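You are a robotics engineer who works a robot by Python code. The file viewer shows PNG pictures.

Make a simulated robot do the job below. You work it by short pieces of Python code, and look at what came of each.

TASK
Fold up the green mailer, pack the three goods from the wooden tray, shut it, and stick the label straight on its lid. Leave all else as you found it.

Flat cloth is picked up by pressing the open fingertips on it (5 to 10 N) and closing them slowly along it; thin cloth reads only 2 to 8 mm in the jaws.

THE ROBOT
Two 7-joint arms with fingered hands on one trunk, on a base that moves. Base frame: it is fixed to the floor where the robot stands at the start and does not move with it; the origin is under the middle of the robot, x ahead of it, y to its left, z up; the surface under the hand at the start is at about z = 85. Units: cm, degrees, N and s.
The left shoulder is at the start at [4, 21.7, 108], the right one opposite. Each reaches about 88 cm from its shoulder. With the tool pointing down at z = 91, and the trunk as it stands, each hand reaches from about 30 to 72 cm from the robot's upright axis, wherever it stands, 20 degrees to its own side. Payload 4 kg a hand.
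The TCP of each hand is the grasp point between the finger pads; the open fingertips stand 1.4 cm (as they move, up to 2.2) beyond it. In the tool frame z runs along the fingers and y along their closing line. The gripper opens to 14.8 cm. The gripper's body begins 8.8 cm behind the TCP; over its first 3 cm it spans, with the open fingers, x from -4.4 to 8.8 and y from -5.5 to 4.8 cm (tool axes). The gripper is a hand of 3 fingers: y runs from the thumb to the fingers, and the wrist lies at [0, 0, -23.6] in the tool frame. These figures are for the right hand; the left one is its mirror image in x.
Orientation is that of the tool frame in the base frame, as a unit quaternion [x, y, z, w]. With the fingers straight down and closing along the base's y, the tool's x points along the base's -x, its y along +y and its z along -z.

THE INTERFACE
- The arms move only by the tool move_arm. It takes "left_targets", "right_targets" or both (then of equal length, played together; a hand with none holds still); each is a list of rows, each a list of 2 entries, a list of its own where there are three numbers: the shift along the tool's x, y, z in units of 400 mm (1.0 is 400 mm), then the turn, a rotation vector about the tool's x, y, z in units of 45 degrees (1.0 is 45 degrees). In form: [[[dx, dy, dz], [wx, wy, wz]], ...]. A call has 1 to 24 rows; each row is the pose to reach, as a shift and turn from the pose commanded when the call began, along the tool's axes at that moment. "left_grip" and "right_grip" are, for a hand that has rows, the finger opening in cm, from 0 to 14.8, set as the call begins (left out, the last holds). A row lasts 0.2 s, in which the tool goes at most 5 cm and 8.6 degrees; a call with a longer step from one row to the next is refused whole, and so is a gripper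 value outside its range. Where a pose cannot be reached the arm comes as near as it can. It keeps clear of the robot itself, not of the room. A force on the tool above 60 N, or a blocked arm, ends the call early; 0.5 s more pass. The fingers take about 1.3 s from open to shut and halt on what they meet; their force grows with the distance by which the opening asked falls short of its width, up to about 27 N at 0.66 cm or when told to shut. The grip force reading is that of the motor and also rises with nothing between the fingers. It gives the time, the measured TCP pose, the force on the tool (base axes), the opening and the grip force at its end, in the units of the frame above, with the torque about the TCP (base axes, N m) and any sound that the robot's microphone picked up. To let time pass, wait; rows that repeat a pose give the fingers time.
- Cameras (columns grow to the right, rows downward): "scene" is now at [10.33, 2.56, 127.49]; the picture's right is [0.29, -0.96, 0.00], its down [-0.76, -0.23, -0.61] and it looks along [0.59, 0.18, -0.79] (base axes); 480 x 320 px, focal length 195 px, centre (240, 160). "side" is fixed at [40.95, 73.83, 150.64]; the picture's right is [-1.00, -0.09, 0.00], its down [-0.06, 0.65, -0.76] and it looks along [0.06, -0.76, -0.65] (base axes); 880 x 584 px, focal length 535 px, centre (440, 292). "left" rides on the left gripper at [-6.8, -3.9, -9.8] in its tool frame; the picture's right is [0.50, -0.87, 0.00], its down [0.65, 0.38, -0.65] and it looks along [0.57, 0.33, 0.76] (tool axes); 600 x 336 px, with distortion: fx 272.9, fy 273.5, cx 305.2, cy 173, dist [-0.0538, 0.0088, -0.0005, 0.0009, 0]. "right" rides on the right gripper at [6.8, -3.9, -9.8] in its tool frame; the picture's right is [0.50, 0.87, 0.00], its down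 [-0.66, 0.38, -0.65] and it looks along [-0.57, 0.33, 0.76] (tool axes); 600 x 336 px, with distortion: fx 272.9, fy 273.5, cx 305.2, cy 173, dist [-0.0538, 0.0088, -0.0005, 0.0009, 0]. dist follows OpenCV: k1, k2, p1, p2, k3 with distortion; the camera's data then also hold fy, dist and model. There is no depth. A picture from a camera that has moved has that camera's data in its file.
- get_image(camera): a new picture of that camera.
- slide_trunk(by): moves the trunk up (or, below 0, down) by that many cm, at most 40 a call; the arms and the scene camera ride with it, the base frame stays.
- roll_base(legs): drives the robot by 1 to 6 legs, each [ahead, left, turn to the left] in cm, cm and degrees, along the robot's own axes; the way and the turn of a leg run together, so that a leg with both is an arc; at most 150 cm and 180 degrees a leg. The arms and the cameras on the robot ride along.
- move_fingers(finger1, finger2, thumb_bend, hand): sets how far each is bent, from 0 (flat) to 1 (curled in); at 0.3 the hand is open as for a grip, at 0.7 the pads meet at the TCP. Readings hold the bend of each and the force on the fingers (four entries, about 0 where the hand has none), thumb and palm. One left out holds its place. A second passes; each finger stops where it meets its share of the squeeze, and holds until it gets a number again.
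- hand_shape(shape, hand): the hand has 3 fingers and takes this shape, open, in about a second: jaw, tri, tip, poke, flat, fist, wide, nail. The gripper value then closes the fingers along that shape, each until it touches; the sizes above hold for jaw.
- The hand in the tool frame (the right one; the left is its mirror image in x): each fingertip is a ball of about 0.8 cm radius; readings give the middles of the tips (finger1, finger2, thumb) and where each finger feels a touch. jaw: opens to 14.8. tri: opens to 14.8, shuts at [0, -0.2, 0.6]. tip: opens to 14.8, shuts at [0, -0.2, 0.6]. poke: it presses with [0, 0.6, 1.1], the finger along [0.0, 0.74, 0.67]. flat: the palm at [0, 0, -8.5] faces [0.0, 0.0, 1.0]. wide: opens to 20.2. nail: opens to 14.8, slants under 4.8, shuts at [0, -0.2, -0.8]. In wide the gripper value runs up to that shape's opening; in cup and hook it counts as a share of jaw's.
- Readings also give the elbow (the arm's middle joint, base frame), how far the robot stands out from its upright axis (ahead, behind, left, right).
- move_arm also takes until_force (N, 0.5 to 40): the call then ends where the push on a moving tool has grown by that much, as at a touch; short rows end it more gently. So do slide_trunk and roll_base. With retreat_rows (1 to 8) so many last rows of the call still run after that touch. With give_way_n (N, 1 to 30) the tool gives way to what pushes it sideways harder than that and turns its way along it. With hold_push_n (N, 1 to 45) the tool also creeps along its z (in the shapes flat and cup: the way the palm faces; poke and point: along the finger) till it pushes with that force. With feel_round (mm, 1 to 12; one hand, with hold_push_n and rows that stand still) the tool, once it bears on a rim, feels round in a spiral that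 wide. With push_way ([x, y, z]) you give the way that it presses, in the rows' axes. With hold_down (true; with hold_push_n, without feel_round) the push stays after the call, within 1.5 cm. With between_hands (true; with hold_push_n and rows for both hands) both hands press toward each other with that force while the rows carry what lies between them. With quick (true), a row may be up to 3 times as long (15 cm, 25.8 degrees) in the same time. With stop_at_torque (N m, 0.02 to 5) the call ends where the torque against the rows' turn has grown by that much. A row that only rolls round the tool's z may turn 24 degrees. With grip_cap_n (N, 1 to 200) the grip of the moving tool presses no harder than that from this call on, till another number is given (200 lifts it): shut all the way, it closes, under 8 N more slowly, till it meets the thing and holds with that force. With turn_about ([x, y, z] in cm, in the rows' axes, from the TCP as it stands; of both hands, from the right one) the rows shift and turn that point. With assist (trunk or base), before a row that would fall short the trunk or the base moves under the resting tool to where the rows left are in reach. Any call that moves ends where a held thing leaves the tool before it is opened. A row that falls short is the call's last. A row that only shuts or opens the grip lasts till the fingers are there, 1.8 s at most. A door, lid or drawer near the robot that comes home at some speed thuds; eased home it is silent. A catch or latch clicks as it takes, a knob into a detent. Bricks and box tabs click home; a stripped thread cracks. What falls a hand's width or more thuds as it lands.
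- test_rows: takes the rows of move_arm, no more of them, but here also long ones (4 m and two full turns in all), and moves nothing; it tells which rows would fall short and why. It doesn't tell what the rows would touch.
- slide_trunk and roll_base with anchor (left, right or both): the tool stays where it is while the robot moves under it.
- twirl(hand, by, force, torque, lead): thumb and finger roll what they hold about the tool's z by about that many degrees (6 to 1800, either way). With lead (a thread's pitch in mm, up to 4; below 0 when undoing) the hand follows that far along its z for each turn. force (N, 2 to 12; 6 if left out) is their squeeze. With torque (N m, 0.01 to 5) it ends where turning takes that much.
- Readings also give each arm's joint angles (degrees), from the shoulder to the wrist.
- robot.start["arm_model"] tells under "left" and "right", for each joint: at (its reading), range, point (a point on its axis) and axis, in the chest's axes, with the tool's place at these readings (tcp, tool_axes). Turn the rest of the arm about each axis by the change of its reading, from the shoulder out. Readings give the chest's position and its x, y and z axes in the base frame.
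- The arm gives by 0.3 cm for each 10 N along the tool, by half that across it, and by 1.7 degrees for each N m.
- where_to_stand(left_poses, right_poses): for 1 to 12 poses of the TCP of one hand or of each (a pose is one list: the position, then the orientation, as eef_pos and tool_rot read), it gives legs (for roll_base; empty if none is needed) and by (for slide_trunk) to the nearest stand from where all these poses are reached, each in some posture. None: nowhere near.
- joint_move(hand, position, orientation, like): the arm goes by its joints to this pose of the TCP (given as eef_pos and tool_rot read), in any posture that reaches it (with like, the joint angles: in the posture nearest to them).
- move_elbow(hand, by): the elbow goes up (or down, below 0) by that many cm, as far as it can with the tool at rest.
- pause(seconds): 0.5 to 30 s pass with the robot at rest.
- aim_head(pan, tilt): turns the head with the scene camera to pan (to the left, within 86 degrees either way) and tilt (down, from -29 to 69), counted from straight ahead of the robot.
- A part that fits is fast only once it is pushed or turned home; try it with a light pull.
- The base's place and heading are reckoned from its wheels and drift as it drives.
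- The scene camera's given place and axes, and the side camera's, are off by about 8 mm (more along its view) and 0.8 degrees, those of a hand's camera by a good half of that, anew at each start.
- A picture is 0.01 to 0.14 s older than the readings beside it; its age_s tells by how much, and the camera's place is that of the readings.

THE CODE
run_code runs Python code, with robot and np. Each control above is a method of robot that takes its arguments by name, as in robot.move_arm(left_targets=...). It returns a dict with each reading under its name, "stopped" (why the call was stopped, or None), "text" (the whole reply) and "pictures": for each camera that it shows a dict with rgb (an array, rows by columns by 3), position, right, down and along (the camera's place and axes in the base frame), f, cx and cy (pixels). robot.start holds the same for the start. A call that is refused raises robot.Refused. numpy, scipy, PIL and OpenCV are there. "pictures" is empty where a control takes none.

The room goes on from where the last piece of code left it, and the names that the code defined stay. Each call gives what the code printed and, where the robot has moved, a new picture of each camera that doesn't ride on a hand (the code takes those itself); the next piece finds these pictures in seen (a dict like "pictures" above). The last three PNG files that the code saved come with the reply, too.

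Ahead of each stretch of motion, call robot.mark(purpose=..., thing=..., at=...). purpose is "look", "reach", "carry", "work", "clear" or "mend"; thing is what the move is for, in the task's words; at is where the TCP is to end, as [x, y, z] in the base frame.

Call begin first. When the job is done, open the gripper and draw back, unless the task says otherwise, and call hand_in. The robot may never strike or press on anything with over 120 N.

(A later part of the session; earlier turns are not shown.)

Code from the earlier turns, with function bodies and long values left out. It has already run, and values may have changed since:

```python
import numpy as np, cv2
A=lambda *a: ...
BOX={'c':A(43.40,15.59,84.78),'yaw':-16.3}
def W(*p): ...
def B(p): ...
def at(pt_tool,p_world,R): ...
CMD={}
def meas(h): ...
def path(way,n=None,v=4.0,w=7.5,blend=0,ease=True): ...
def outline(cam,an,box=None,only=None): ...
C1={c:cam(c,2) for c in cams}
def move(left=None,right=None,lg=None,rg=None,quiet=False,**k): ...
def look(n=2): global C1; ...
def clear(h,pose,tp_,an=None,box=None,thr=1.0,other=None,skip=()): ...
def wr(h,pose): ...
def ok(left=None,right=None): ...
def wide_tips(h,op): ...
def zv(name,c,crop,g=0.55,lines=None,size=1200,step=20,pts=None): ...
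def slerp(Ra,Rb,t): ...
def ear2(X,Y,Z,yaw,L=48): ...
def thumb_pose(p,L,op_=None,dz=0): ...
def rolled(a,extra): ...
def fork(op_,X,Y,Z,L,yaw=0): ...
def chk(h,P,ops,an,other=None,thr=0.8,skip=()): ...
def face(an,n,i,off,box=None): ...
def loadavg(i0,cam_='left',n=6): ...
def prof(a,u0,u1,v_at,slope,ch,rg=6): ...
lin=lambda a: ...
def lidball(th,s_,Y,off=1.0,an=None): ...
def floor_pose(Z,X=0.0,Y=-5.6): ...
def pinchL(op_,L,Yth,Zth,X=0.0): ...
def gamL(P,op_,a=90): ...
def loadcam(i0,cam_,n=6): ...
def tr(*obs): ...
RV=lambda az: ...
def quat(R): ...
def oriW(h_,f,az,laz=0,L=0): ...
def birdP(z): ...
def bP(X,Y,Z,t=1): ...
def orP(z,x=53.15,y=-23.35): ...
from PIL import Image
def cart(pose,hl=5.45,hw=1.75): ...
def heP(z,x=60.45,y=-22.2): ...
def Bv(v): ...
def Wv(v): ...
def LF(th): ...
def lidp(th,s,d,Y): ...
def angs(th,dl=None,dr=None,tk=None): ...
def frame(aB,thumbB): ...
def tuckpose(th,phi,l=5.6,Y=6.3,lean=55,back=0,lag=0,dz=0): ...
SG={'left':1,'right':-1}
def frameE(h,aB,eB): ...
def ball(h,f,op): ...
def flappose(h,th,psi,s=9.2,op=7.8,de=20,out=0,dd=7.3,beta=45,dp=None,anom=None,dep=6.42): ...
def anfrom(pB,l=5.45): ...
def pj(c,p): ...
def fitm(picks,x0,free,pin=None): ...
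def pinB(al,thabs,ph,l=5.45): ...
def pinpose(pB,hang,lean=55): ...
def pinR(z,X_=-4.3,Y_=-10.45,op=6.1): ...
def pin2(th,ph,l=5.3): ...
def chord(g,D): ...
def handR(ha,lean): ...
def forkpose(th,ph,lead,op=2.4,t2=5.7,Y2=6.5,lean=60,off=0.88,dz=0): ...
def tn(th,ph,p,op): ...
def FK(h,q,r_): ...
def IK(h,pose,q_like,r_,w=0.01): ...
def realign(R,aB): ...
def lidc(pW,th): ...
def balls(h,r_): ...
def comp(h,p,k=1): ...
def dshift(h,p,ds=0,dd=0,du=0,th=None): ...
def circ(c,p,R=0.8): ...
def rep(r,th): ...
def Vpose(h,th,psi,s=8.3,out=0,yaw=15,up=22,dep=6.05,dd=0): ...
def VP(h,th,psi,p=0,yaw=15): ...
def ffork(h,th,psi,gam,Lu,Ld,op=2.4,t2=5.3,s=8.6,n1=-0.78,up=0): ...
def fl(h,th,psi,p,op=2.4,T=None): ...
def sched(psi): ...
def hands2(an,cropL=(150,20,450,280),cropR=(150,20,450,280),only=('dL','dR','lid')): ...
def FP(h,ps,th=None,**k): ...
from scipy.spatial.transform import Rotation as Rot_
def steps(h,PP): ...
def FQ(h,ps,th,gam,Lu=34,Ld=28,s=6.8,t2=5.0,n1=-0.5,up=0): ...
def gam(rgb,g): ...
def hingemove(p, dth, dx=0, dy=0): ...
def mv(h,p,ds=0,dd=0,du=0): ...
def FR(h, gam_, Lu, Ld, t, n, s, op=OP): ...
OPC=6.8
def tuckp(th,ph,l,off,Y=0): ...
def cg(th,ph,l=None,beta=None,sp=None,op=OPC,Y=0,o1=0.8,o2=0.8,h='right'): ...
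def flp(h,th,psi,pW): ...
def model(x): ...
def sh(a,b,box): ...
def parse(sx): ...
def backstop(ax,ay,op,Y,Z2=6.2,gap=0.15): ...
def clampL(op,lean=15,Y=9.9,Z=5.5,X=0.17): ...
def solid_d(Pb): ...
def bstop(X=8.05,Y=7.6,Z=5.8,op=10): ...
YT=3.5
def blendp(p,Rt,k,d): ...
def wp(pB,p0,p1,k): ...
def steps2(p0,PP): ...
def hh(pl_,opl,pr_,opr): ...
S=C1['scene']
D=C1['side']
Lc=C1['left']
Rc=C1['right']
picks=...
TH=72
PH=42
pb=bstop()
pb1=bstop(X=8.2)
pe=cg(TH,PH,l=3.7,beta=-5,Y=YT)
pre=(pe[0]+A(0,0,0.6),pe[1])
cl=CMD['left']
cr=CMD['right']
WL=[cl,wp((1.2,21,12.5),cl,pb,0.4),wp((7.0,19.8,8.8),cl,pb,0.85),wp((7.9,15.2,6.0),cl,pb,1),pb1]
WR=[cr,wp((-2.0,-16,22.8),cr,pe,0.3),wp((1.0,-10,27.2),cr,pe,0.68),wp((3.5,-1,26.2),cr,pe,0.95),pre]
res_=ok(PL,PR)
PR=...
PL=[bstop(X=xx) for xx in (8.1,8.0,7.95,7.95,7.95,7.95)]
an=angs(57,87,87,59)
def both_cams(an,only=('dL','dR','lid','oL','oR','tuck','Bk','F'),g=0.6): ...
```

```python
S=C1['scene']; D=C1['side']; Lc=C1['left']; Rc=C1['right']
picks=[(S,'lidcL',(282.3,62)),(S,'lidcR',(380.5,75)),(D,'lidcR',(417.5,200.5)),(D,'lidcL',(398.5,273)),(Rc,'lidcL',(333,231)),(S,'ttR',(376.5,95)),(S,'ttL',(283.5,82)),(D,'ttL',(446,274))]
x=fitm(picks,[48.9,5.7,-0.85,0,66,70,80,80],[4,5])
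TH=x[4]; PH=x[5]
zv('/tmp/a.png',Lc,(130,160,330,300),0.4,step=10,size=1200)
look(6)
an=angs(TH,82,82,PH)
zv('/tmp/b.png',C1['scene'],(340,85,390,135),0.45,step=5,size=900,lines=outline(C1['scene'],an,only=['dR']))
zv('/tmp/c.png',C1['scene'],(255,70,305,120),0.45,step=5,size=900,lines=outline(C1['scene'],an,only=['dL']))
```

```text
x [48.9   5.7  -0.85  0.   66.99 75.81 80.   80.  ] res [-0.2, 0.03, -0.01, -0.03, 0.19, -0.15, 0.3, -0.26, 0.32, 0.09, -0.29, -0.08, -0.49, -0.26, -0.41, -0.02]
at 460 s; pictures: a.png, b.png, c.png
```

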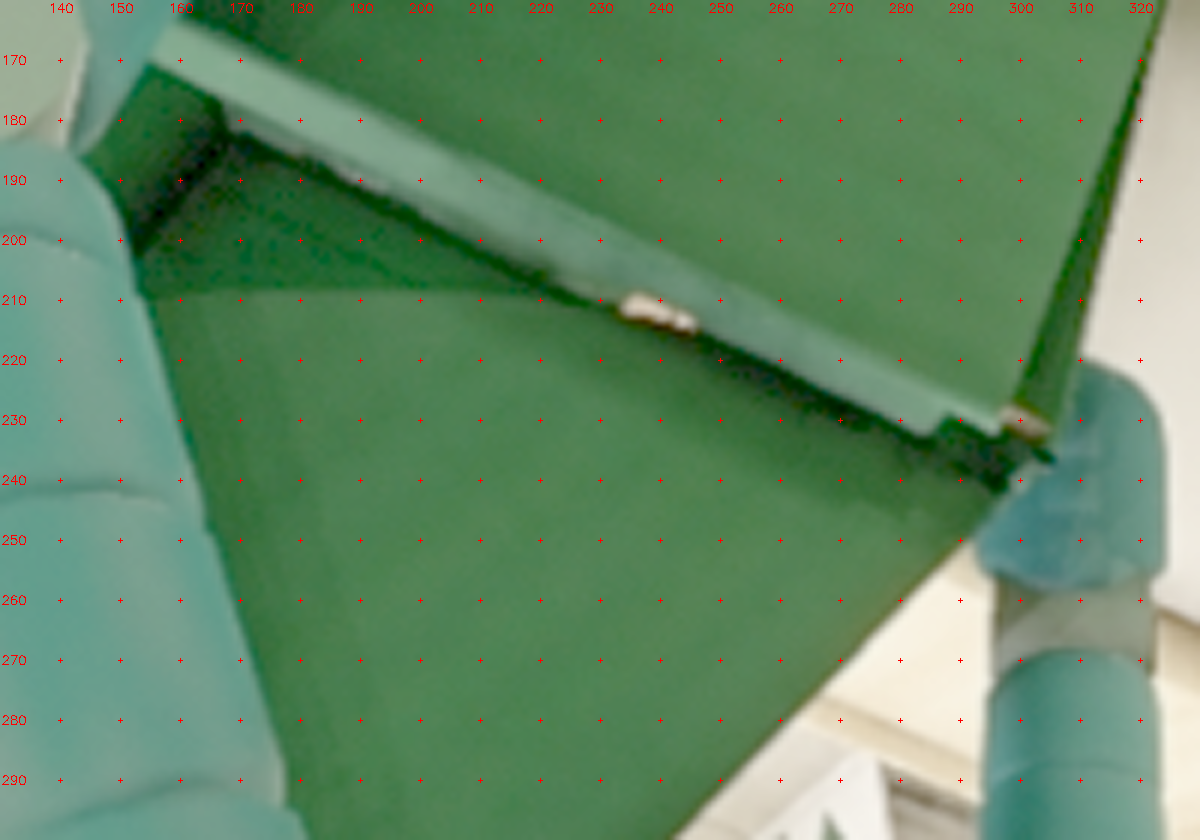

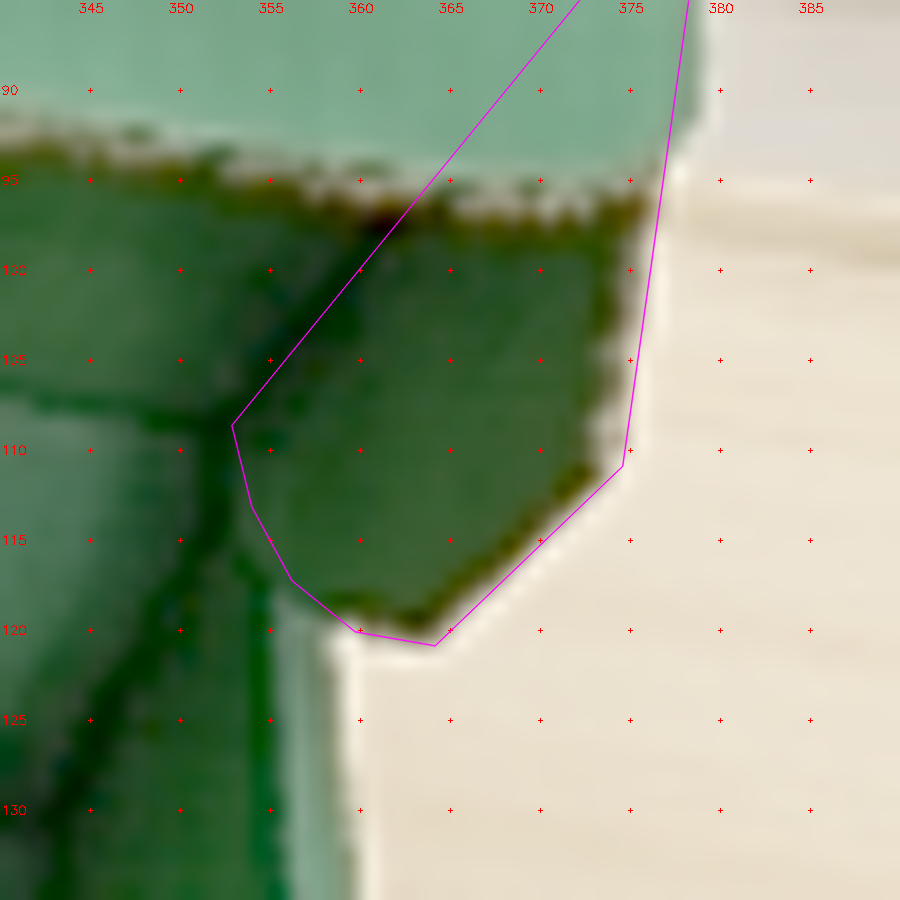

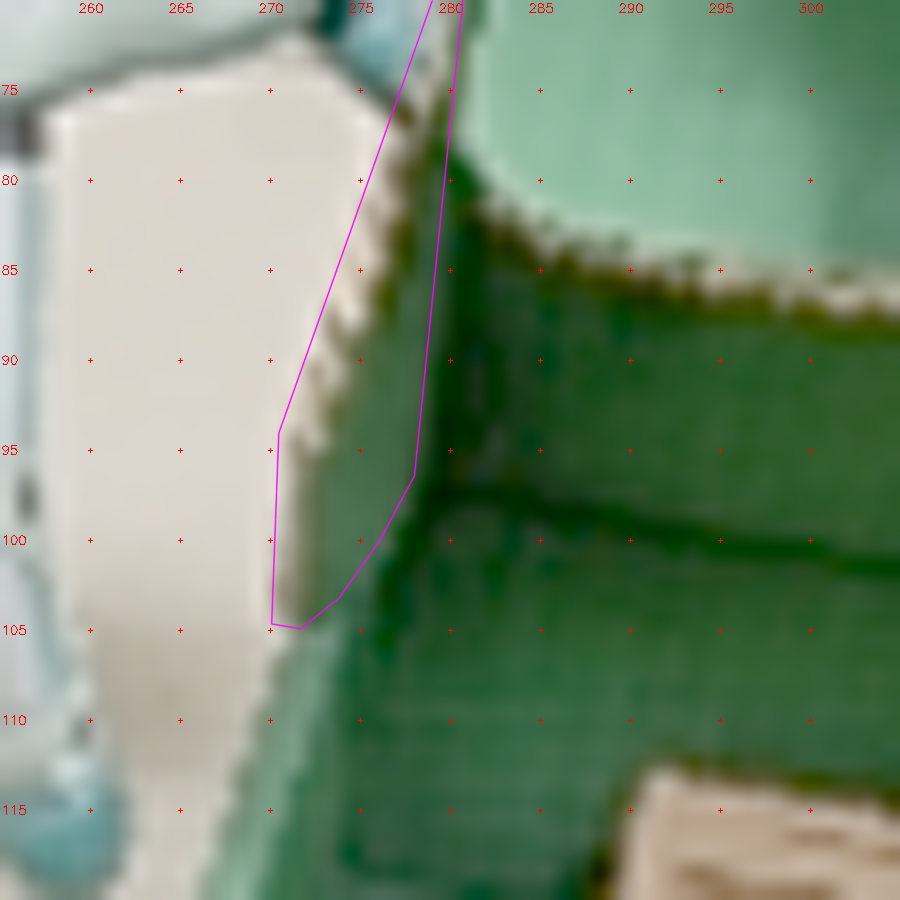

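```python
TH=66.8; PH=76
def pl2(h,th,psi,s1,t1,s2,op,ax,off=0.8,o2=0.85,fa=0,fb=1):
    """finger fa on the flap's outer face, finger fb on the lid's top; ax: wanted X part of the hand's axis"""
    sg=SG[h]; H,es,ed=LF(th); U=A(0,sg,0); ps=np.radians(psi); et=np.cos(ps)*U+np.sin(ps)*ed; n=-np.sin(ps)*U+np.cos(ps)*ed
    p1=lidp(th,s1,0,sg*9.85)+t1*et-off*n; Lg=(op/2+0.8)*3**0.5
    q=lidp(th,s2,-o2,p1[1]); d2=Lg**2-((q-p1)@(q-p1))
    if d2<0: return None
    p2=q-U*np.sqrt(d2); e=(p2-p1)/Lg
    u=A(1,0,0)-e*e[0]; nu=np.linalg.norm(u); u/=nu; v=np.cross(e,u); v=v if v@(U+A(0,0,1))>0 else -v
    c=np.clip(ax/nu,-1,1); a=c*u+np.sqrt(1-c*c)*v
    T=wide_tips(h,op); et_=(A(*T[fb])-A(*T[fa]))/np.linalg.norm(A(*T[fb])-A(*T[fa])); Mt=np.c_[et_,np.cross(A(0,0,1),et_),A(0,0,1)]
    ew=Wv(e); zw=-Wv(a); R=np.c_[ew,np.cross(zw,ew),zw]@Mt.T
    pl2.info=(a.round(2).tolist(),p2.round(1).tolist())
    return at(ball(h,fa,op),W(*p1),R)
an=angs(TH,88,85,PH); mr=meas('right')
for op in (8,10):
  for s1,s2 in ((7,6),(7,8),(6.5,9),(6.5,10.5)):
    for ax in (0.0,0.15,0.3):
        p=pl2('left',TH,90,s1,4.6,s2,op,ax)
        if p is None: continue
        c=[q for q in parse(clear('left',p,wide_tips('left',op),an,thr=0.6)) if q[0] not in ('f0_tip/dL','f1_tip/lid')]
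        print(op,s1,s2,ax,pl2.info,round(wr('left',p),1),'hh',hh(p,op,mr,OPC),'rot',round(np.degrees(Rot_.from_matrix(CMD['left'][1].T@p[1]).magnitude())),c[:4])
```

```text
8 7 6 0.0 ([0.0, 0.19, 0.98], [5.6, 4.5, 13.3]) 56.7 hh -1.6 rot 20 [('f0_dist/dL', -0.1), ('f1_dist/lid', 0.2), ('f0_mid/dL', 0.6)]
8 7 6 0.15 ([0.15, 0.32, 0.94], [5.6, 4.5, 13.3]) 59.3 hh -0.4 rot 15 [('f0_dist/dL', -0.0), ('f1_dist/lid', 0.3)]
8 7 6 0.3 ([0.3, 0.43, 0.85], [5.6, 4.5, 13.3]) 62.0 hh 1.6 rot 17 [('f0_dist/dL', 0.1), ('f1_dist/lid', 0.4)]
8 7 8 0.0 ([0.0, 0.44, 0.9], [4.8, 4.5, 15.2]) 55.3 hh -0.4 rot 26 [('f0_dist/dL', 0.1), ('f1_dist/lid', 0.2)]
8 7 8 0.15 ([0.15, 0.53, 0.84], [4.8, 4.5, 15.2]) 58.3 hh 0.8 rot 27 [('f0_dist/dL', 0.2), ('f1_dist/lid', 0.3)]
8 7 8 0.3 ([0.3, 0.59, 0.75], [4.8, 4.5, 15.2]) 61.3 hh 1.9 rot 31 [('f0_dist/dL', 0.2), ('f1_dist/lid', 0.4)]
8 6.5 9 0.0 ([-0.0, 0.61, 0.79], [4.4, 4.9, 16.1]) 54.6 hh -0.7 rot 36 [('f1_dist/lid', 0.2), ('f0_dist/dL', 0.2)]
8 6.5 9 0.15 ([0.15, 0.67, 0.73], [4.4, 4.9, 16.1]) 57.8 hh 0.3 rot 38 [('f1_dist/lid', 0.2), ('f0_dist/dL', 0.3)]
8 6.5 9 0.3 ([0.3, 0.71, 0.64], [4.4, 4.9, 16.1]) 61.1 hh 1.1 rot 42 [('f0_dist/dL', 0.3), ('f1_dist/lid', 0.3)]
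8 6.5 10.5 0.0 ([0.0, 0.77, 0.64], [3.8, 5.8, 17.5]) 53.9 hh -1.3 rot 47 [('f1_dist/lid', 0.1), ('f0_dist/dL', 0.3)]
8 6.5 10.5 0.15 ([0.15, 0.8, 0.58], [3.8, 5.8, 17.5]) 57.4 hh -0.6 rot 50 [('f1_dist/lid', 0.2), ('f0_dist/dL', 0.4)]
8 6.5 10.5 0.3 ([0.3, 0.81, 0.5], [3.8, 5.8, 17.5]) 60.7 hh -0.0 rot 55 [('f1_dist/lid', 0.3), ('f0_dist/dL', 0.4)]
10 7 6 0.0 ([0.0, 0.14, 0.99], [5.6, 2.3, 13.3]) 57.8 hh -2.0 rot 27 [('f0_dist/dL', -0.1), ('f1_dist/lid', 0.2), ('f0_mid/dL', 0.5)]
10 7 6 0.15 ([0.15, 0.24, 0.96], [5.6, 2.3, 13.3]) 60.5 hh -1.6 rot 23 [('f0_dist/dL', -0.0), ('f1_dist/lid', 0.3)]
10 7 6 0.3 ([0.3, 0.32, 0.9], [5.6, 2.3, 13.3]) 63.2 hh 0.4 rot 22 [('f0_dist/dL', 0.0), ('f1_dist/lid', 0.4)]
10 7 8 0.0 ([0.0, 0.34, 0.94], [4.8, 2.3, 15.2]) 56.6 hh -1.9 rot 31 [('f0_dist/dL', 0.0), ('f1_dist/lid', 0.2)]
10 7 8 0.15 ([0.15, 0.41, 0.9], [4.8, 2.3, 15.2]) 59.5 hh -0.7 rot 30 [('f0_dist/dL', 0.1), ('f1_dist/lid', 0.3)]
10 7 8 0.3 ([0.3, 0.47, 0.83], [4.8, 2.3, 15.2]) 62.5 hh 1.1 rot 31 [('f0_dist/dL', 0.1), ('f1_dist/lid', 0.4)]
10 6.5 9 0.0 ([-0.0, 0.48, 0.88], [4.4, 2.6, 16.1]) 55.8 hh -0.8 rot 36 [('f0_dist/dL', 0.1), ('f1_dist/lid', 0.2)]
10 6.5 9 0.15 ([0.15, 0.53, 0.83], [4.4, 2.6, 16.1]) 59.0 hh 0.3 rot 37 [('f0_dist/dL', 0.2), ('f1_dist/lid', 0.2)]
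10 6.5 9 0.3 ([0.3, 0.57, 0.76], [4.4, 2.6, 16.1]) 62.0 hh 1.7 rot 39 [('f0_dist/dL', 0.2), ('f1_dist/lid', 0.3)]
10 6.5 10.5 0.0 ([0.0, 0.62, 0.79], [3.8, 3.2, 17.5]) 55.1 hh -1.4 rot 43 [('f1_dist/lid', 0.1), ('f0_dist/dL', 0.2)]
10 6.5 10.5 0.15 ([0.15, 0.65, 0.74], [3.8, 3.2, 17.5]) 58.3 hh -0.3 rot 45 [('f1_dist/lid', 0.2), ('f0_dist/dL', 0.3)]
10 6.5 10.5 0.3 ([0.3, 0.67, 0.68], [3.8, 3.2, 17.5]) 61.6 hh 0.7 rot 48 [('f0_dist/dL', 0.3), ('f1_dist/lid', 0.3)]
at 460 s; pictures: none, as the robot has not moved
```

```python
OL_=8
p_pre=pl2('left',TH,85,7,4.3,8,OL_,0.3,off=1.2,o2=1.2); p_in=pl2('left',TH,92,7,4.3,8,OL_,0.3,off=0.8,o2=1.1)
cl=CMD['left']
w1=(cl[0]+Wv(A(1.0,0.2,2.0)),slerp(cl[1],p_pre[1],0.15)); w2=(p_pre[0]+Wv(A(1.6,0.9,-2.0)),slerp(cl[1],p_pre[1],0.8))
PL=path([cl,w1,w2,p_pre],n=7,blend=1.5)+[p_in]
print(steps('left',PL),ok(left=PL))
an=angs(TH,85,85,PH)
for i,p in enumerate(PL):
    for op in ((9,8) if i==0 else (8,)): print(B(p[0]).round(1),round(wr('left',p),1),hh(p,op,mr,OPC),clear('left',p,wide_tips('left',op),an,thr=0.7))
```

```text
[(1.31, 2.8), (1.56, 5.1), (1.24, 5.1), (1.24, 5.1), (1.27, 5.1), (1.77, 5.1), (1.22, 2.8), (0.9, 0.5)] OK
[ 6.3 13.1  6.3] 60.4 6.1 f1_tip/Bk 0.1 f1_tip/lid 0.2 f1_dist/Bk 0.3 f1_dist/lid 0.3
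[ 6.3 13.1  6.3] 60.4 6.1 f1_tip/Bk -0.1 f1_tip/lid 0.0 f1_dist/Bk 0.1 f1_dist/lid 0.1 f1_tip/dL 0.7
[ 6.7 12.7  7.7] 61.1 5.8 f1_tip/lid 0.4 f1_tip/Bk 0.6
[ 6.7 12.   8.8] 61.5 5.4 f1_tip/lid 0.7
[ 6.6 11.3  9.8] 61.9 5.1 
[ 6.5 10.7 10.9] 62.3 4.7 
[ 5.7  9.9 12.3] 62.1 3.2 
[ 5.   9.5 13.2] 61.8 2.1 f1_tip/lid 0.4 f0_tip/dL 0.4
[ 4.9  8.6 13.1] 61.6 2.1 f0_tip/dL -0.5 f0_dist/dL -0.1 f1_tip/lid 0.3 f1_dist/lid 0.6
at 460 s; pictures: scene, side
```

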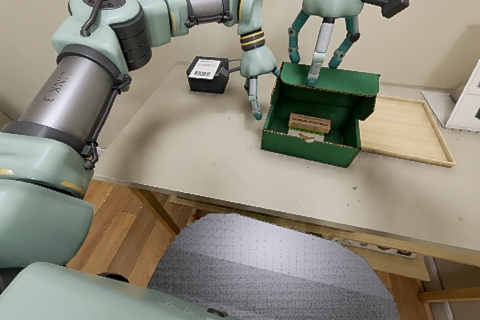

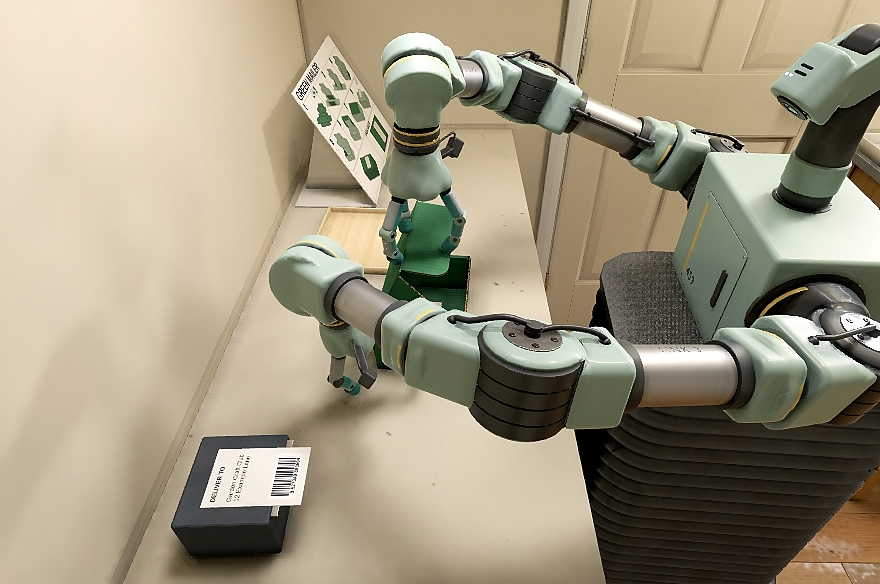

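```python
OL_=10
p_pre=pl2('left',TH,85,6.9,4.3,8.7,OL_,0.3,off=1.2,o2=1.2); p_in=pl2('left',TH,92,6.9,4.3,8.7,OL_,0.3,off=0.75,o2=1.1)
w1=(cl[0]+Wv(A(0.9,0.2,2.0)),slerp(cl[1],p_pre[1],0.15)); w2=(p_pre[0]+Wv(A(1.6,1.2,-2.2)),slerp(cl[1],p_pre[1],0.8))
PL=path([cl,w1,w2,p_pre],n=7,blend=1.5)+[((p_pre[0]+p_in[0])/2,p_in[1]),p_in]
res_=ok(left=PL); print(steps('left',PL),res_)
bad=False
for i,p in enumerate(PL):
    c=clear('left',p,wide_tips('left',OL_),an,thr=0.7); print(B(p[0]).round(1),round(wr('left',p),1),hh(p,OL_,mr,OPC),c)
    if i<7 and any(v<0.05 for _,v in parse(c)) or hh(p,OL_,mr,OPC)<1.0: bad=True
if res_=='OK' and not bad and all(s[1]<8.55 for s in steps('left',PL)):
    robot.mark(purpose='mend',thing='left dust flap of the mailer',at=[float(v) for v in p_in[0]])
    r=move(PL,None)
    print(r['right_ft_force'],r['right_finger forces'])
    look()
    an=angs(TH,90,85,PH)
    both_cams(an).save('/tmp/h.png')
    zv('/tmp/a.png',C1['scene'],(250,45,400,175),0.6,step=10,size=1050,lines=outline(C1['scene'],an,only=['lid','dL','dR','F','oL','oR','tuck']))
```

```text
[(1.29, 3.2), (1.62, 5.9), (1.39, 5.9), (1.39, 5.9), (1.41, 5.9), (1.95, 5.9), (1.34, 3.2), (0.48, 0.3), (0.48, 0.0)] OK
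[ 6.2 13.1  6.3] 60.3 6.1 f1_tip/Bk 0.2 f1_tip/lid 0.2 f1_dist/Bk 0.3 f1_dist/lid 0.3
[ 6.7 12.6  7.8] 61.1 5.5 f1_tip/lid 0.7
[ 6.8 11.7  8.8] 61.7 4.9 
[ 6.9 10.8  9.8] 62.3 4.5 
[ 7.   9.9 10.9] 62.9 4.0 
[ 6.2  8.9 12.4] 62.8 2.8 
[ 5.5  8.4 13.4] 62.6 1.9 f0_tip/dL 0.4 f1_tip/lid 0.4
[ 5.4  7.9 13.4] 62.5 1.7 f0_tip/dL -0.1 f0_dist/dL 0.3 f1_tip/lid 0.3 f1_dist/lid 0.7
[ 5.4  7.4 13.4] 62.5 1.4 f0_tip/dL -0.6 f0_dist/dL -0.2 f1_tip/lid 0.3 f1_dist/lid 0.6
t 462.7 stopped: None
  left tcpB [ 5.44  7.42 13.38] F_B [-0.43  2.09  0.2 ] open 10.08 gf 0.1 ff [1.6, 0.0, 0.1, 0.0, 0.1, 0.0] q [103.7, 13.8, -100.2, 44.9, -77.1, 114.8, 15.4]
     tipsB [[0.64, 10.75, 12.23], [4.85, 2.33, 16.21], [10.24, 8.38, 10.19]]
  + left_touch : [[-4.54, 2.98, 1.0], None, None]
  + right_touch : [[4.01, 2.48, 1.63], None, None]
  + left joints allow a turn about the tool's z of : [180.0, -160.0]
   left err [ 0.06 -0.01  0.01] 0.3 elbow [35.96, 36.49, 114.84]
[1.0, -1.3, 2.6] [2.8, 0.0, 0.0, 0.0, 0.0, 0.0]
at 463 s; pictures: scene, side, h.png, a.png
```

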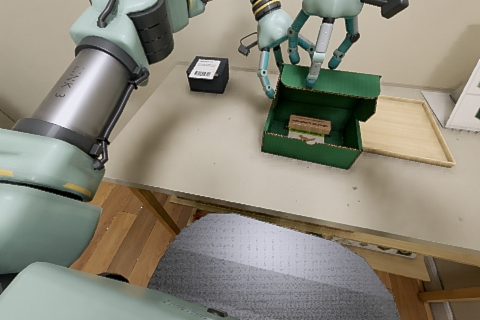

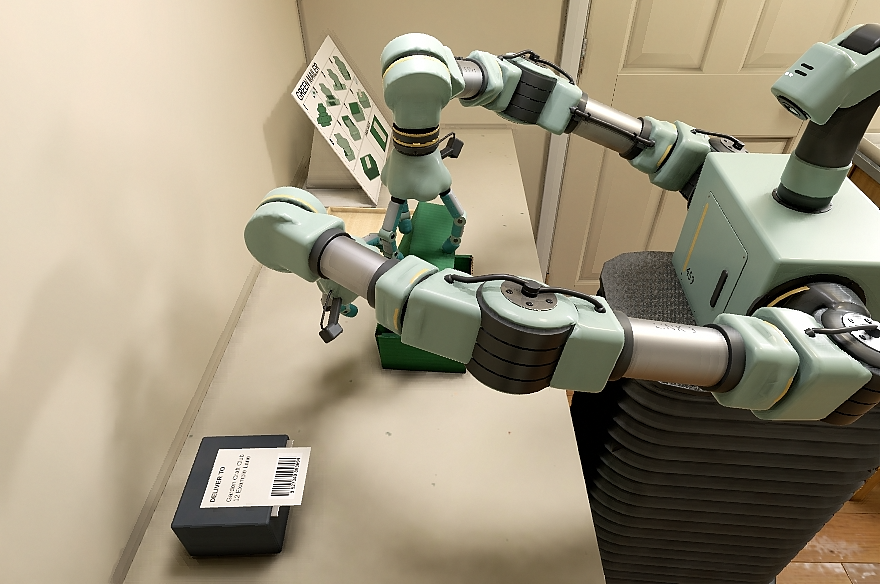

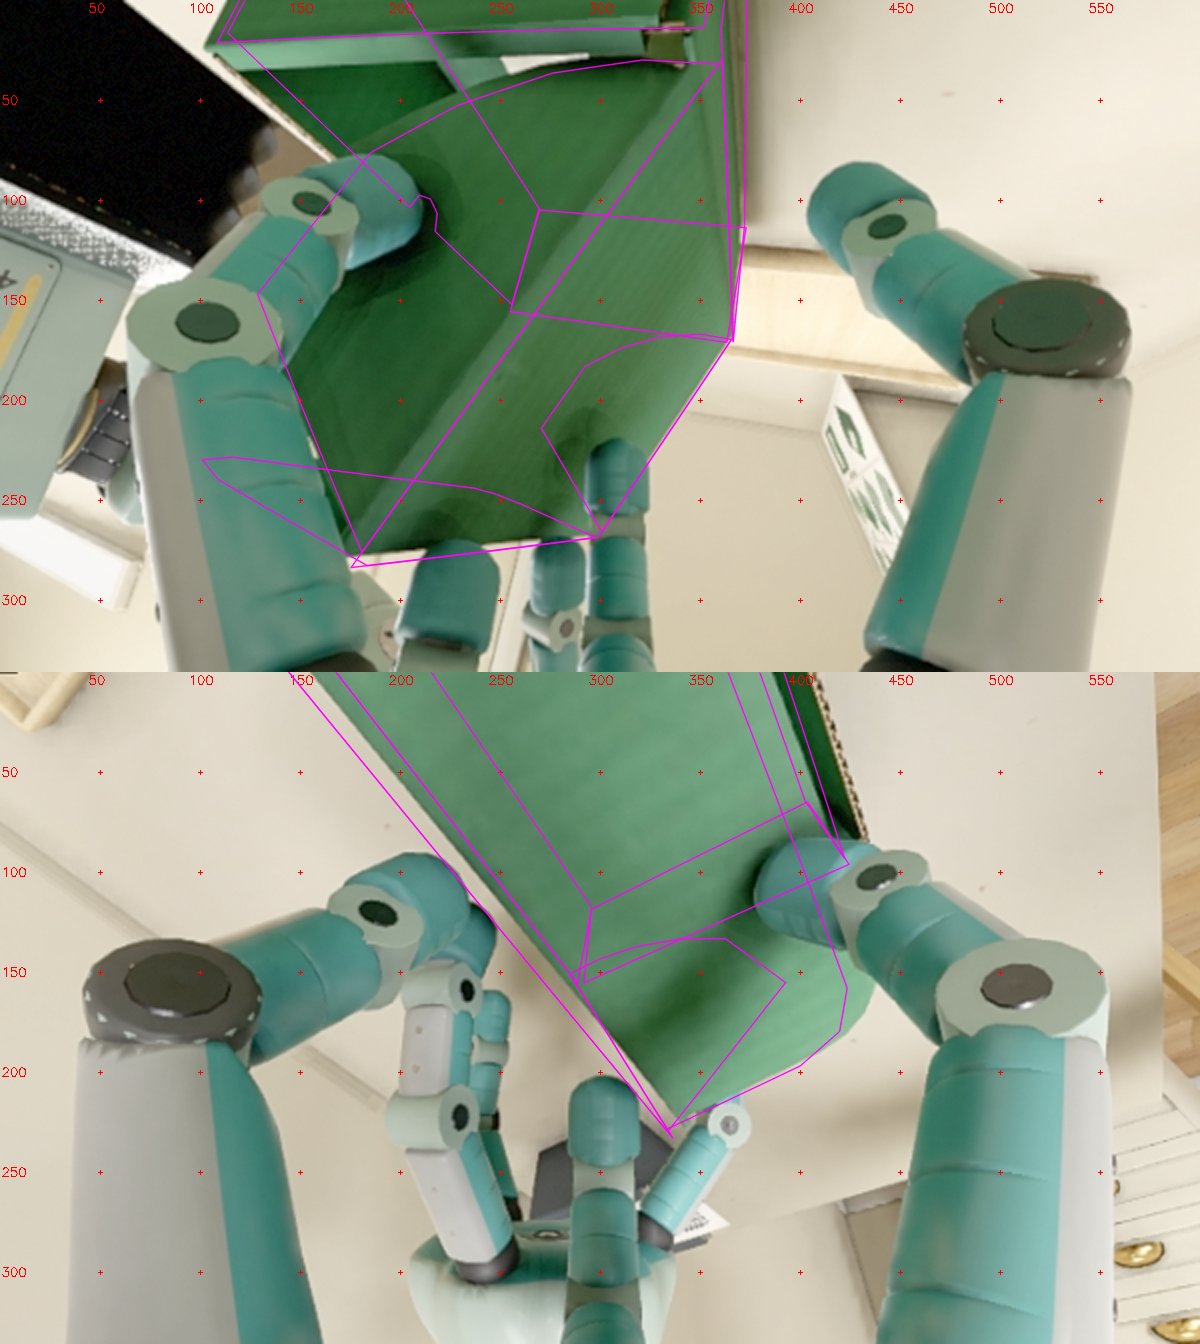

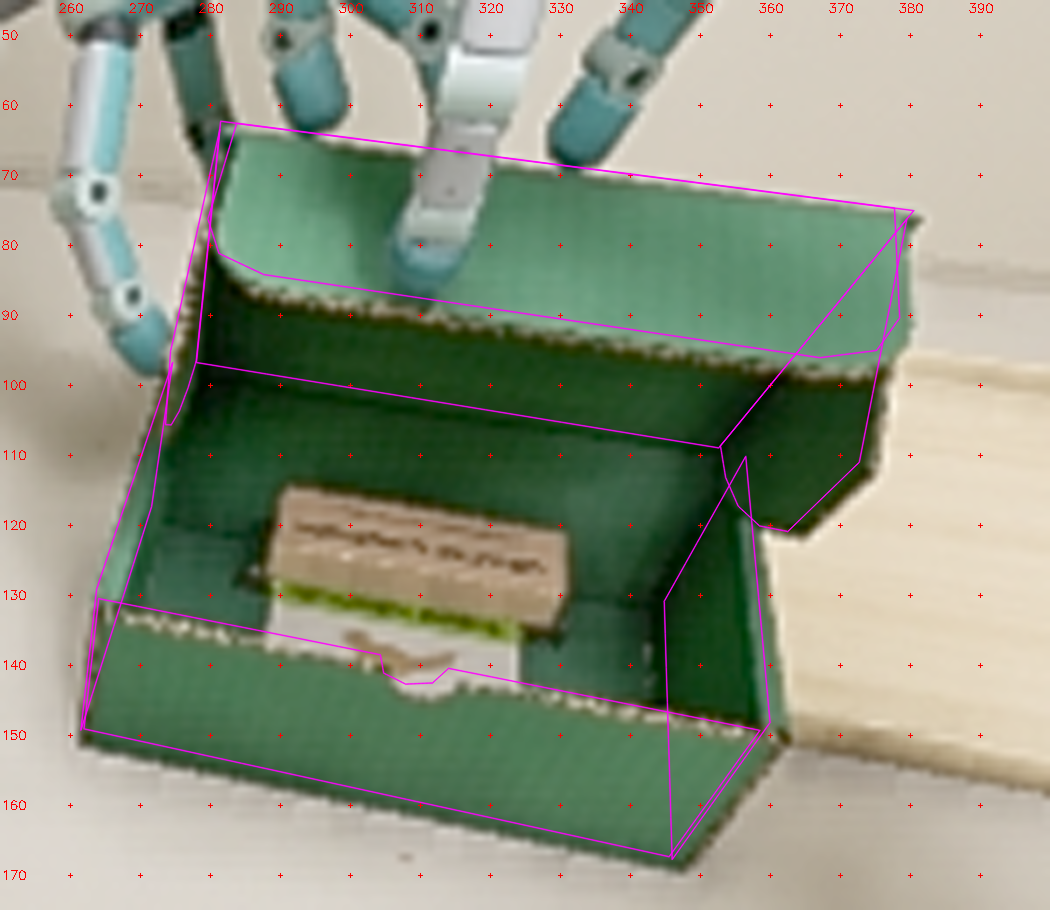

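```python
BOX['c']=W(-0.55,-0.35,0); BOX['yaw']=-0.7
YT=3.8
KR=[(66,76,5.3),(63,76.5,5.15),(60,77,4.95),(57,77,4.75)]
PR=[cg(th,ph,l=l_,Y=YT) for th,ph,l_ in KR]
PL=[pl2('left',th,91,6.9,4.4,s2,10,ax,off=0.75,o2=1.15) for th,s2,ax in [(66,8.3,0.3),(63,7.6,0.3),(60,7.0,0.3),(57,6.5,0.3)]]
print(steps('left',PL),steps('right',PR),ok(PL,PR))
for (th,ph,l_),a_,b_ in zip(KR,PL,PR):
    an=angs(th,91,86,ph); print(th,round(wr('left',a_),1),hh(a_,10,b_,OPC),clear('left',a_,wide_tips('left',10),an,thr=0.6),'|',clear('right',b_,wide_tips('right',OPC),an,thr=0.5))
```

```text
[(0.71, 2.1), (0.56, 2.6), (0.53, 1.9), (0.49, 1.2)] [(0.56, 2.3), (0.72, 0.3), (0.71, 0.4), (0.67, 0.4)] OK
66 61.8 0.9 f0_tip/dL -0.1 f0_dist/dL 0.3 f1_tip/lid 0.3 | f2_tip/lid -0.1 f1_tip/lid -0.1 f2_tip/tuck -0.0 f1_tip/tuck -0.0 f0_tip/tuck 0.1 f1_dist/lid 0.3 f2_dist/lid 0.3 f2_dist/tuck 0.3 f1_dist/tuck 0.3
63 61.7 0.8 f0_tip/dL -0.1 f0_dist/dL 0.3 f1_tip/lid 0.3 | f2_tip/lid -0.1 f1_tip/lid -0.1 f0_tip/tuck 0.1 f1_tip/tuck 0.1 f2_tip/tuck 0.1 f1_dist/lid 0.3 f2_dist/lid 0.3 f1_dist/tuck 0.3 f2_dist/tuck 0.3
60 61.6 0.7 f0_tip/dL -0.1 f0_dist/dL 0.2 f1_tip/lid 0.4 | f2_tip/lid -0.0 f1_tip/lid -0.0 f0_tip/tuck 0.1 f1_dist/lid 0.3 f2_dist/lid 0.3 f1_tip/tuck 0.4 f2_tip/tuck 0.4
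57 61.4 0.7 f0_tip/dL -0.1 f0_dist/dL 0.2 f1_tip/lid 0.4 | f2_tip/lid -0.0 f1_tip/lid -0.0 f0_tip/tuck 0.1 f1_dist/lid 0.3 f2_dist/lid 0.3
at 463 s; pictures: scene, side
```

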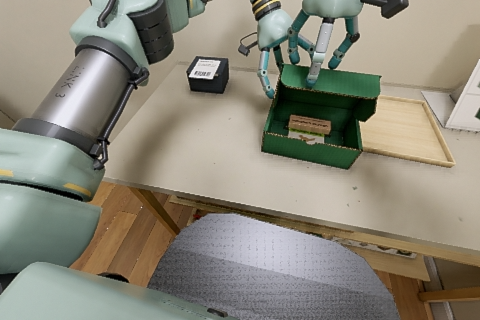

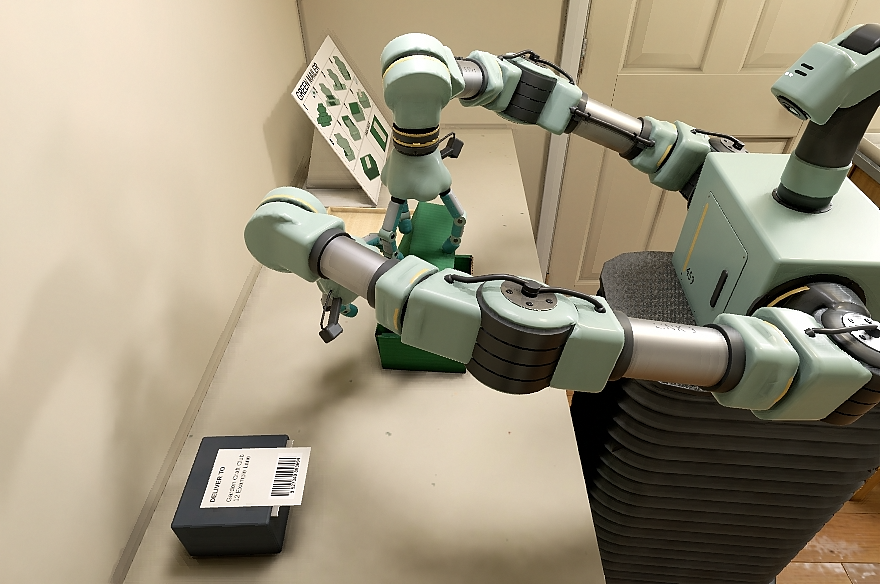

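```python
PL=[pl2('left',th,91,6.9,4.4,s2,10,ax,off=0.75,o2=1.15) for th,s2,ax in [(66,8.0,0.33),(63,7.0,0.35),(60,6.2,0.35),(57,5.6,0.35)]]
print([ (hh(a_,10,b_,OPC),round(wr('left',a_),1)) for a_,b_ in zip(PL,PR)],ok(PL,PR))
robot.mark(purpose='work',thing='lid of the mailer',at=[float(v) for v in PR[-1][0]])
r=move(PL,PR,until_force=8)
look()
an=angs(57,90,87,77)
both_cams(an).save('/tmp/h.png')
zv('/tmp/a.png',C1['scene'],(250,45,400,175),0.6,step=10,size=1050,lines=outline(C1['scene'],an,only=['lid','dL','dR','F','oL','oR','tuck']))
```

```text
[(1.2, np.float64(62.5)), (1.2, np.float64(62.9)), (1.2, np.float64(62.8)), (1.4, np.float64(62.6))] OK
t 464.4 stopped: stopped in row 4 (right hand): the force on the tool changed by as much as was asked; the commanded pose now lies on the row's line, as far along as the tool got
  left tcpB [ 5.27  7.71 11.93] F_B [0.68 1.41 0.  ] open 10.07 gf 0.0 ff [1.0, 0.1, 0.0, 0.1, 0.1, 0.0] q [103.7, 10.3, -104.4, 40.7, -79.1, 120.6, 16.7]
     tipsB [[0.3, 10.71, 11.59], [5.17, 2.32, 14.23], [9.7, 9.23, 8.44]]
  right tcpB [ 0.35  3.8  19.6 ] F_B [-1.5  -0.12  1.1 ] open 6.88 gf 0.0 ff [1.9, 0.1, 0.0, 0.0, 0.0, 0.0] q [110.1, 6.4, -81.6, 68.4, -126.1, 136.1, 75.0]
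     tipsB [[-3.82, 3.84, 19.02], [2.5, 7.53, 18.99], [2.42, 0.17, 19.0]]
  + left_touch : [[-4.39, 3.22, 1.01], None, None]
  + right_touch : [[3.68, 2.14, 1.47], None, None]
  + left joints allow a turn about the tool's z of : [190.0, -160.0]
  + right joints allow a turn about the tool's z of : [120.0, -250.0]
  + stopped in row 4 (right hand) : the force on the tool changed by as much as was asked; the commanded pose now lies on the row's line, as far along as the tool got
   left err [ 0.31 -0.15  0.84] 4.2 elbow [36.3, 34.49, 114.68]
   right err [ 0.76 -0.    1.24] 0.6 elbow [34.57, -13.61, 119.8]
at 465 s; pictures: scene, side, h.png, a.png
```

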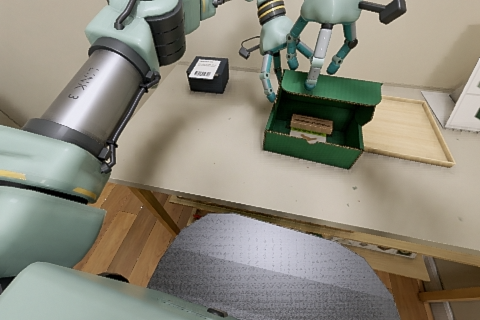

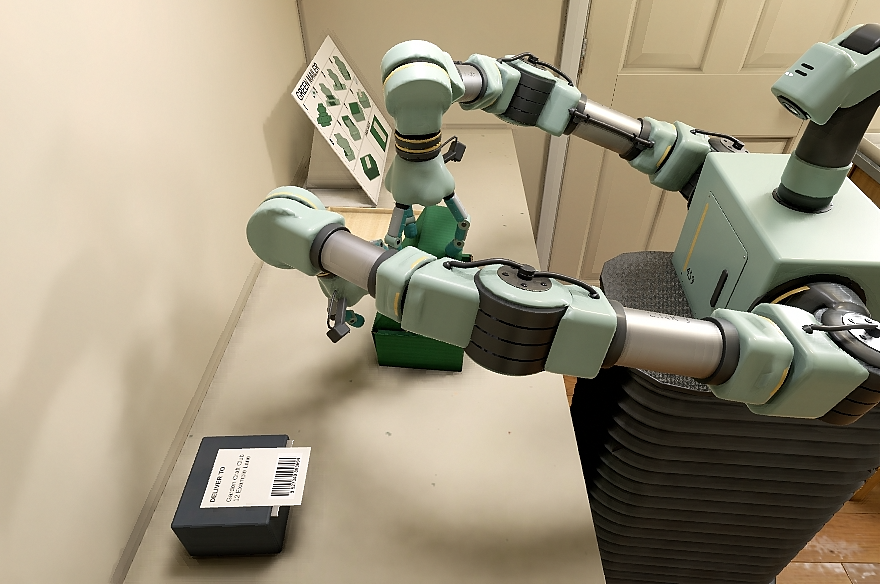

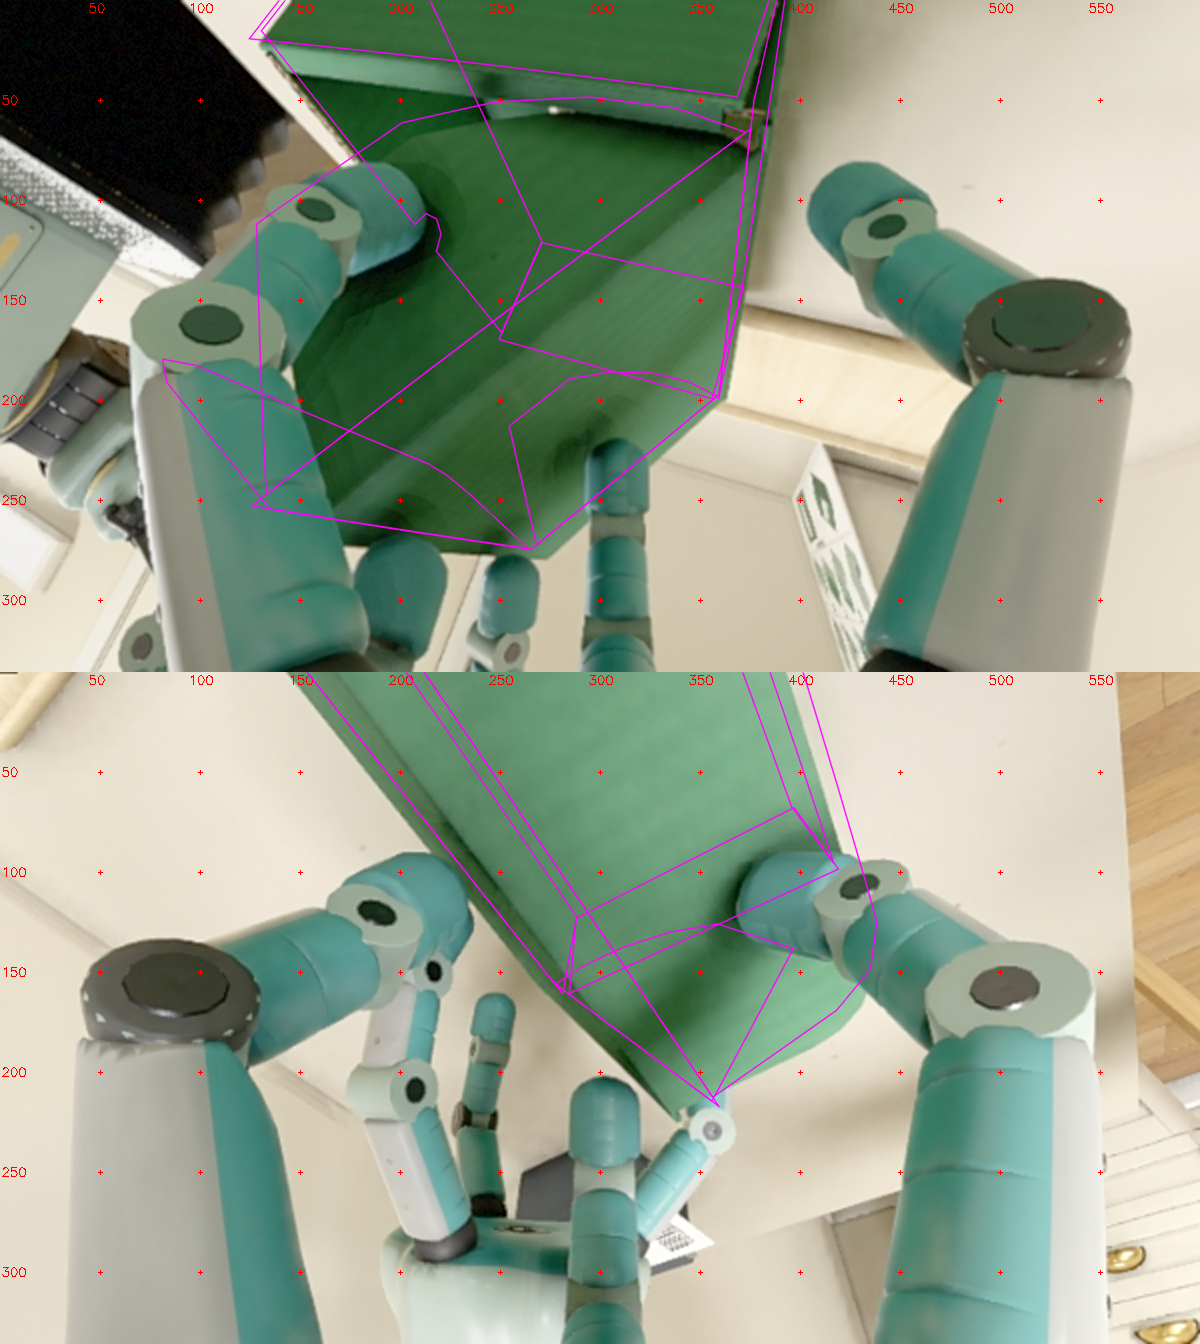

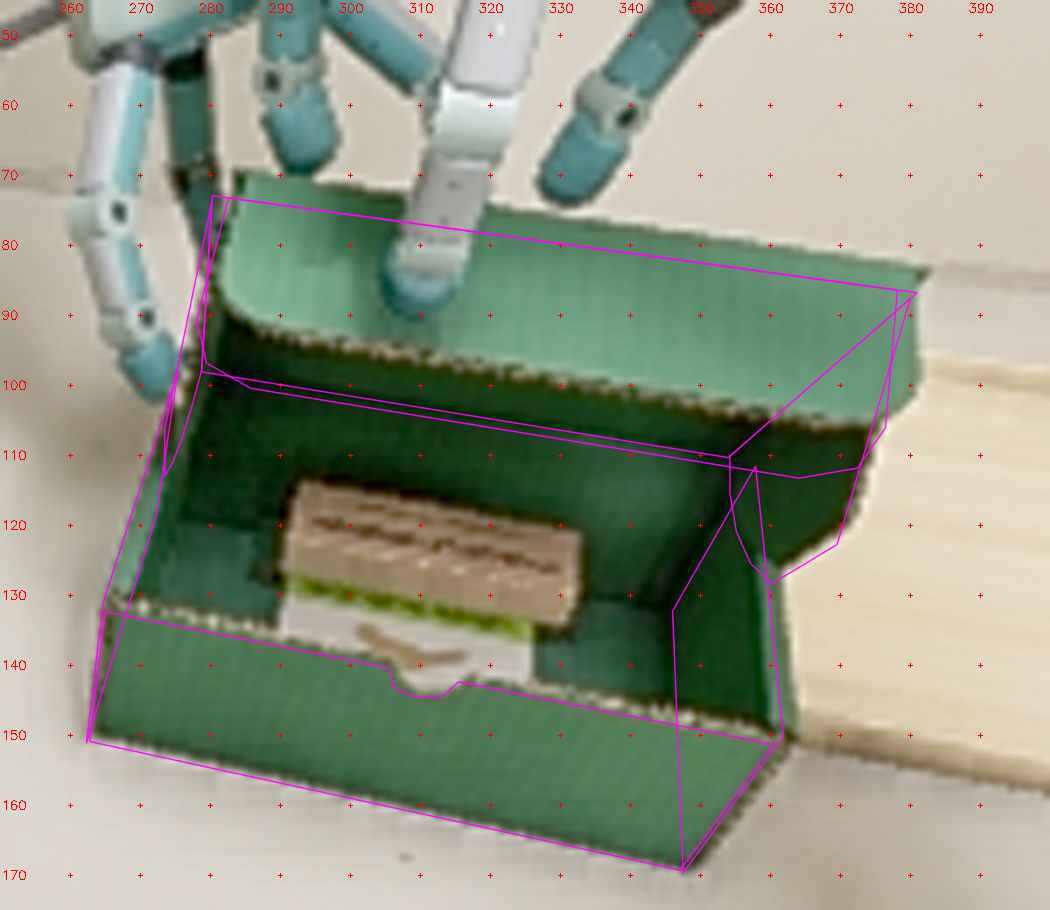

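```python
S=C1['scene']; D=C1['side']; Lc=C1['left']; Rc=C1['right']
picks=[(S,'lidcL',(283.3,69.5)),(S,'lidcR',(383,83.3)),(S,'ttL',(285,89)),(S,'ttR',(377,103.5)),(S,'ftopL',(265,130)),(S,'ftopR',(363.5,150.5)),(S,'fbotL',(263,149.7)),(S,'fbotR',(348.5,168.5)),(S,'flR',(372.3,117.5)),
(Rc,'lidcL',(340,223)),(Lc,'ftopL',(130,20)),(Lc,'lidcR',(272,279)),(Lc,'btopL',(384,52)),(D,'bbotL',(378.5,365.5)),(D,'fbotL',(462,371))]
x=fitm(picks,[48.4,5.3,-0.85,0,60,70,88,87],[0,1,2,4,5,7])
x=fitm(picks,[48.4,5.3,-0.85,0,60,70,88,87],[0,1,2,3,4,5,7])
look(6)
zv('/tmp/b.png',C1['scene'],(340,90,390,140),0.45,step=5,size=900)
zv('/tmp/c.png',C1['left'],(220,20,400,110),0.45,step=10,size=1100)
```

```text
x [48.76  5.05 -0.91  0.   59.97 69.55 88.   85.8 ] res [-0.14, -0.08, -0.0, -0.13, -0.54, -0.02, 0.15, 0.04, 0.22, 0.25, -0.26, -0.04, 0.12, 0.23, 0.0, 0.22, -0.03, 0.24, 0.16, 0.06, 0.49, -0.1, 0.15, 0.21, -0.04, -0.03, -0.08, -0.11, -0.02, -0.08]
x [48.6   5.07 -1.23  1.04 59.05 69.58 88.   85.62] res [-0.14, -0.12, -0.01, -0.11, -0.58, -0.07, 0.1, 0.05, 0.19, 0.03, -0.18, -0.17, 0.07, 0.12, 0.06, 0.23, -0.03, 0.27, 0.11, 0.09, 0.3, 0.06, 0.09, 0.2, -0.0, -0.0, 0.03, -0.12, 0.08, -0.2]
at 465 s; pictures: b.png, c.png
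```

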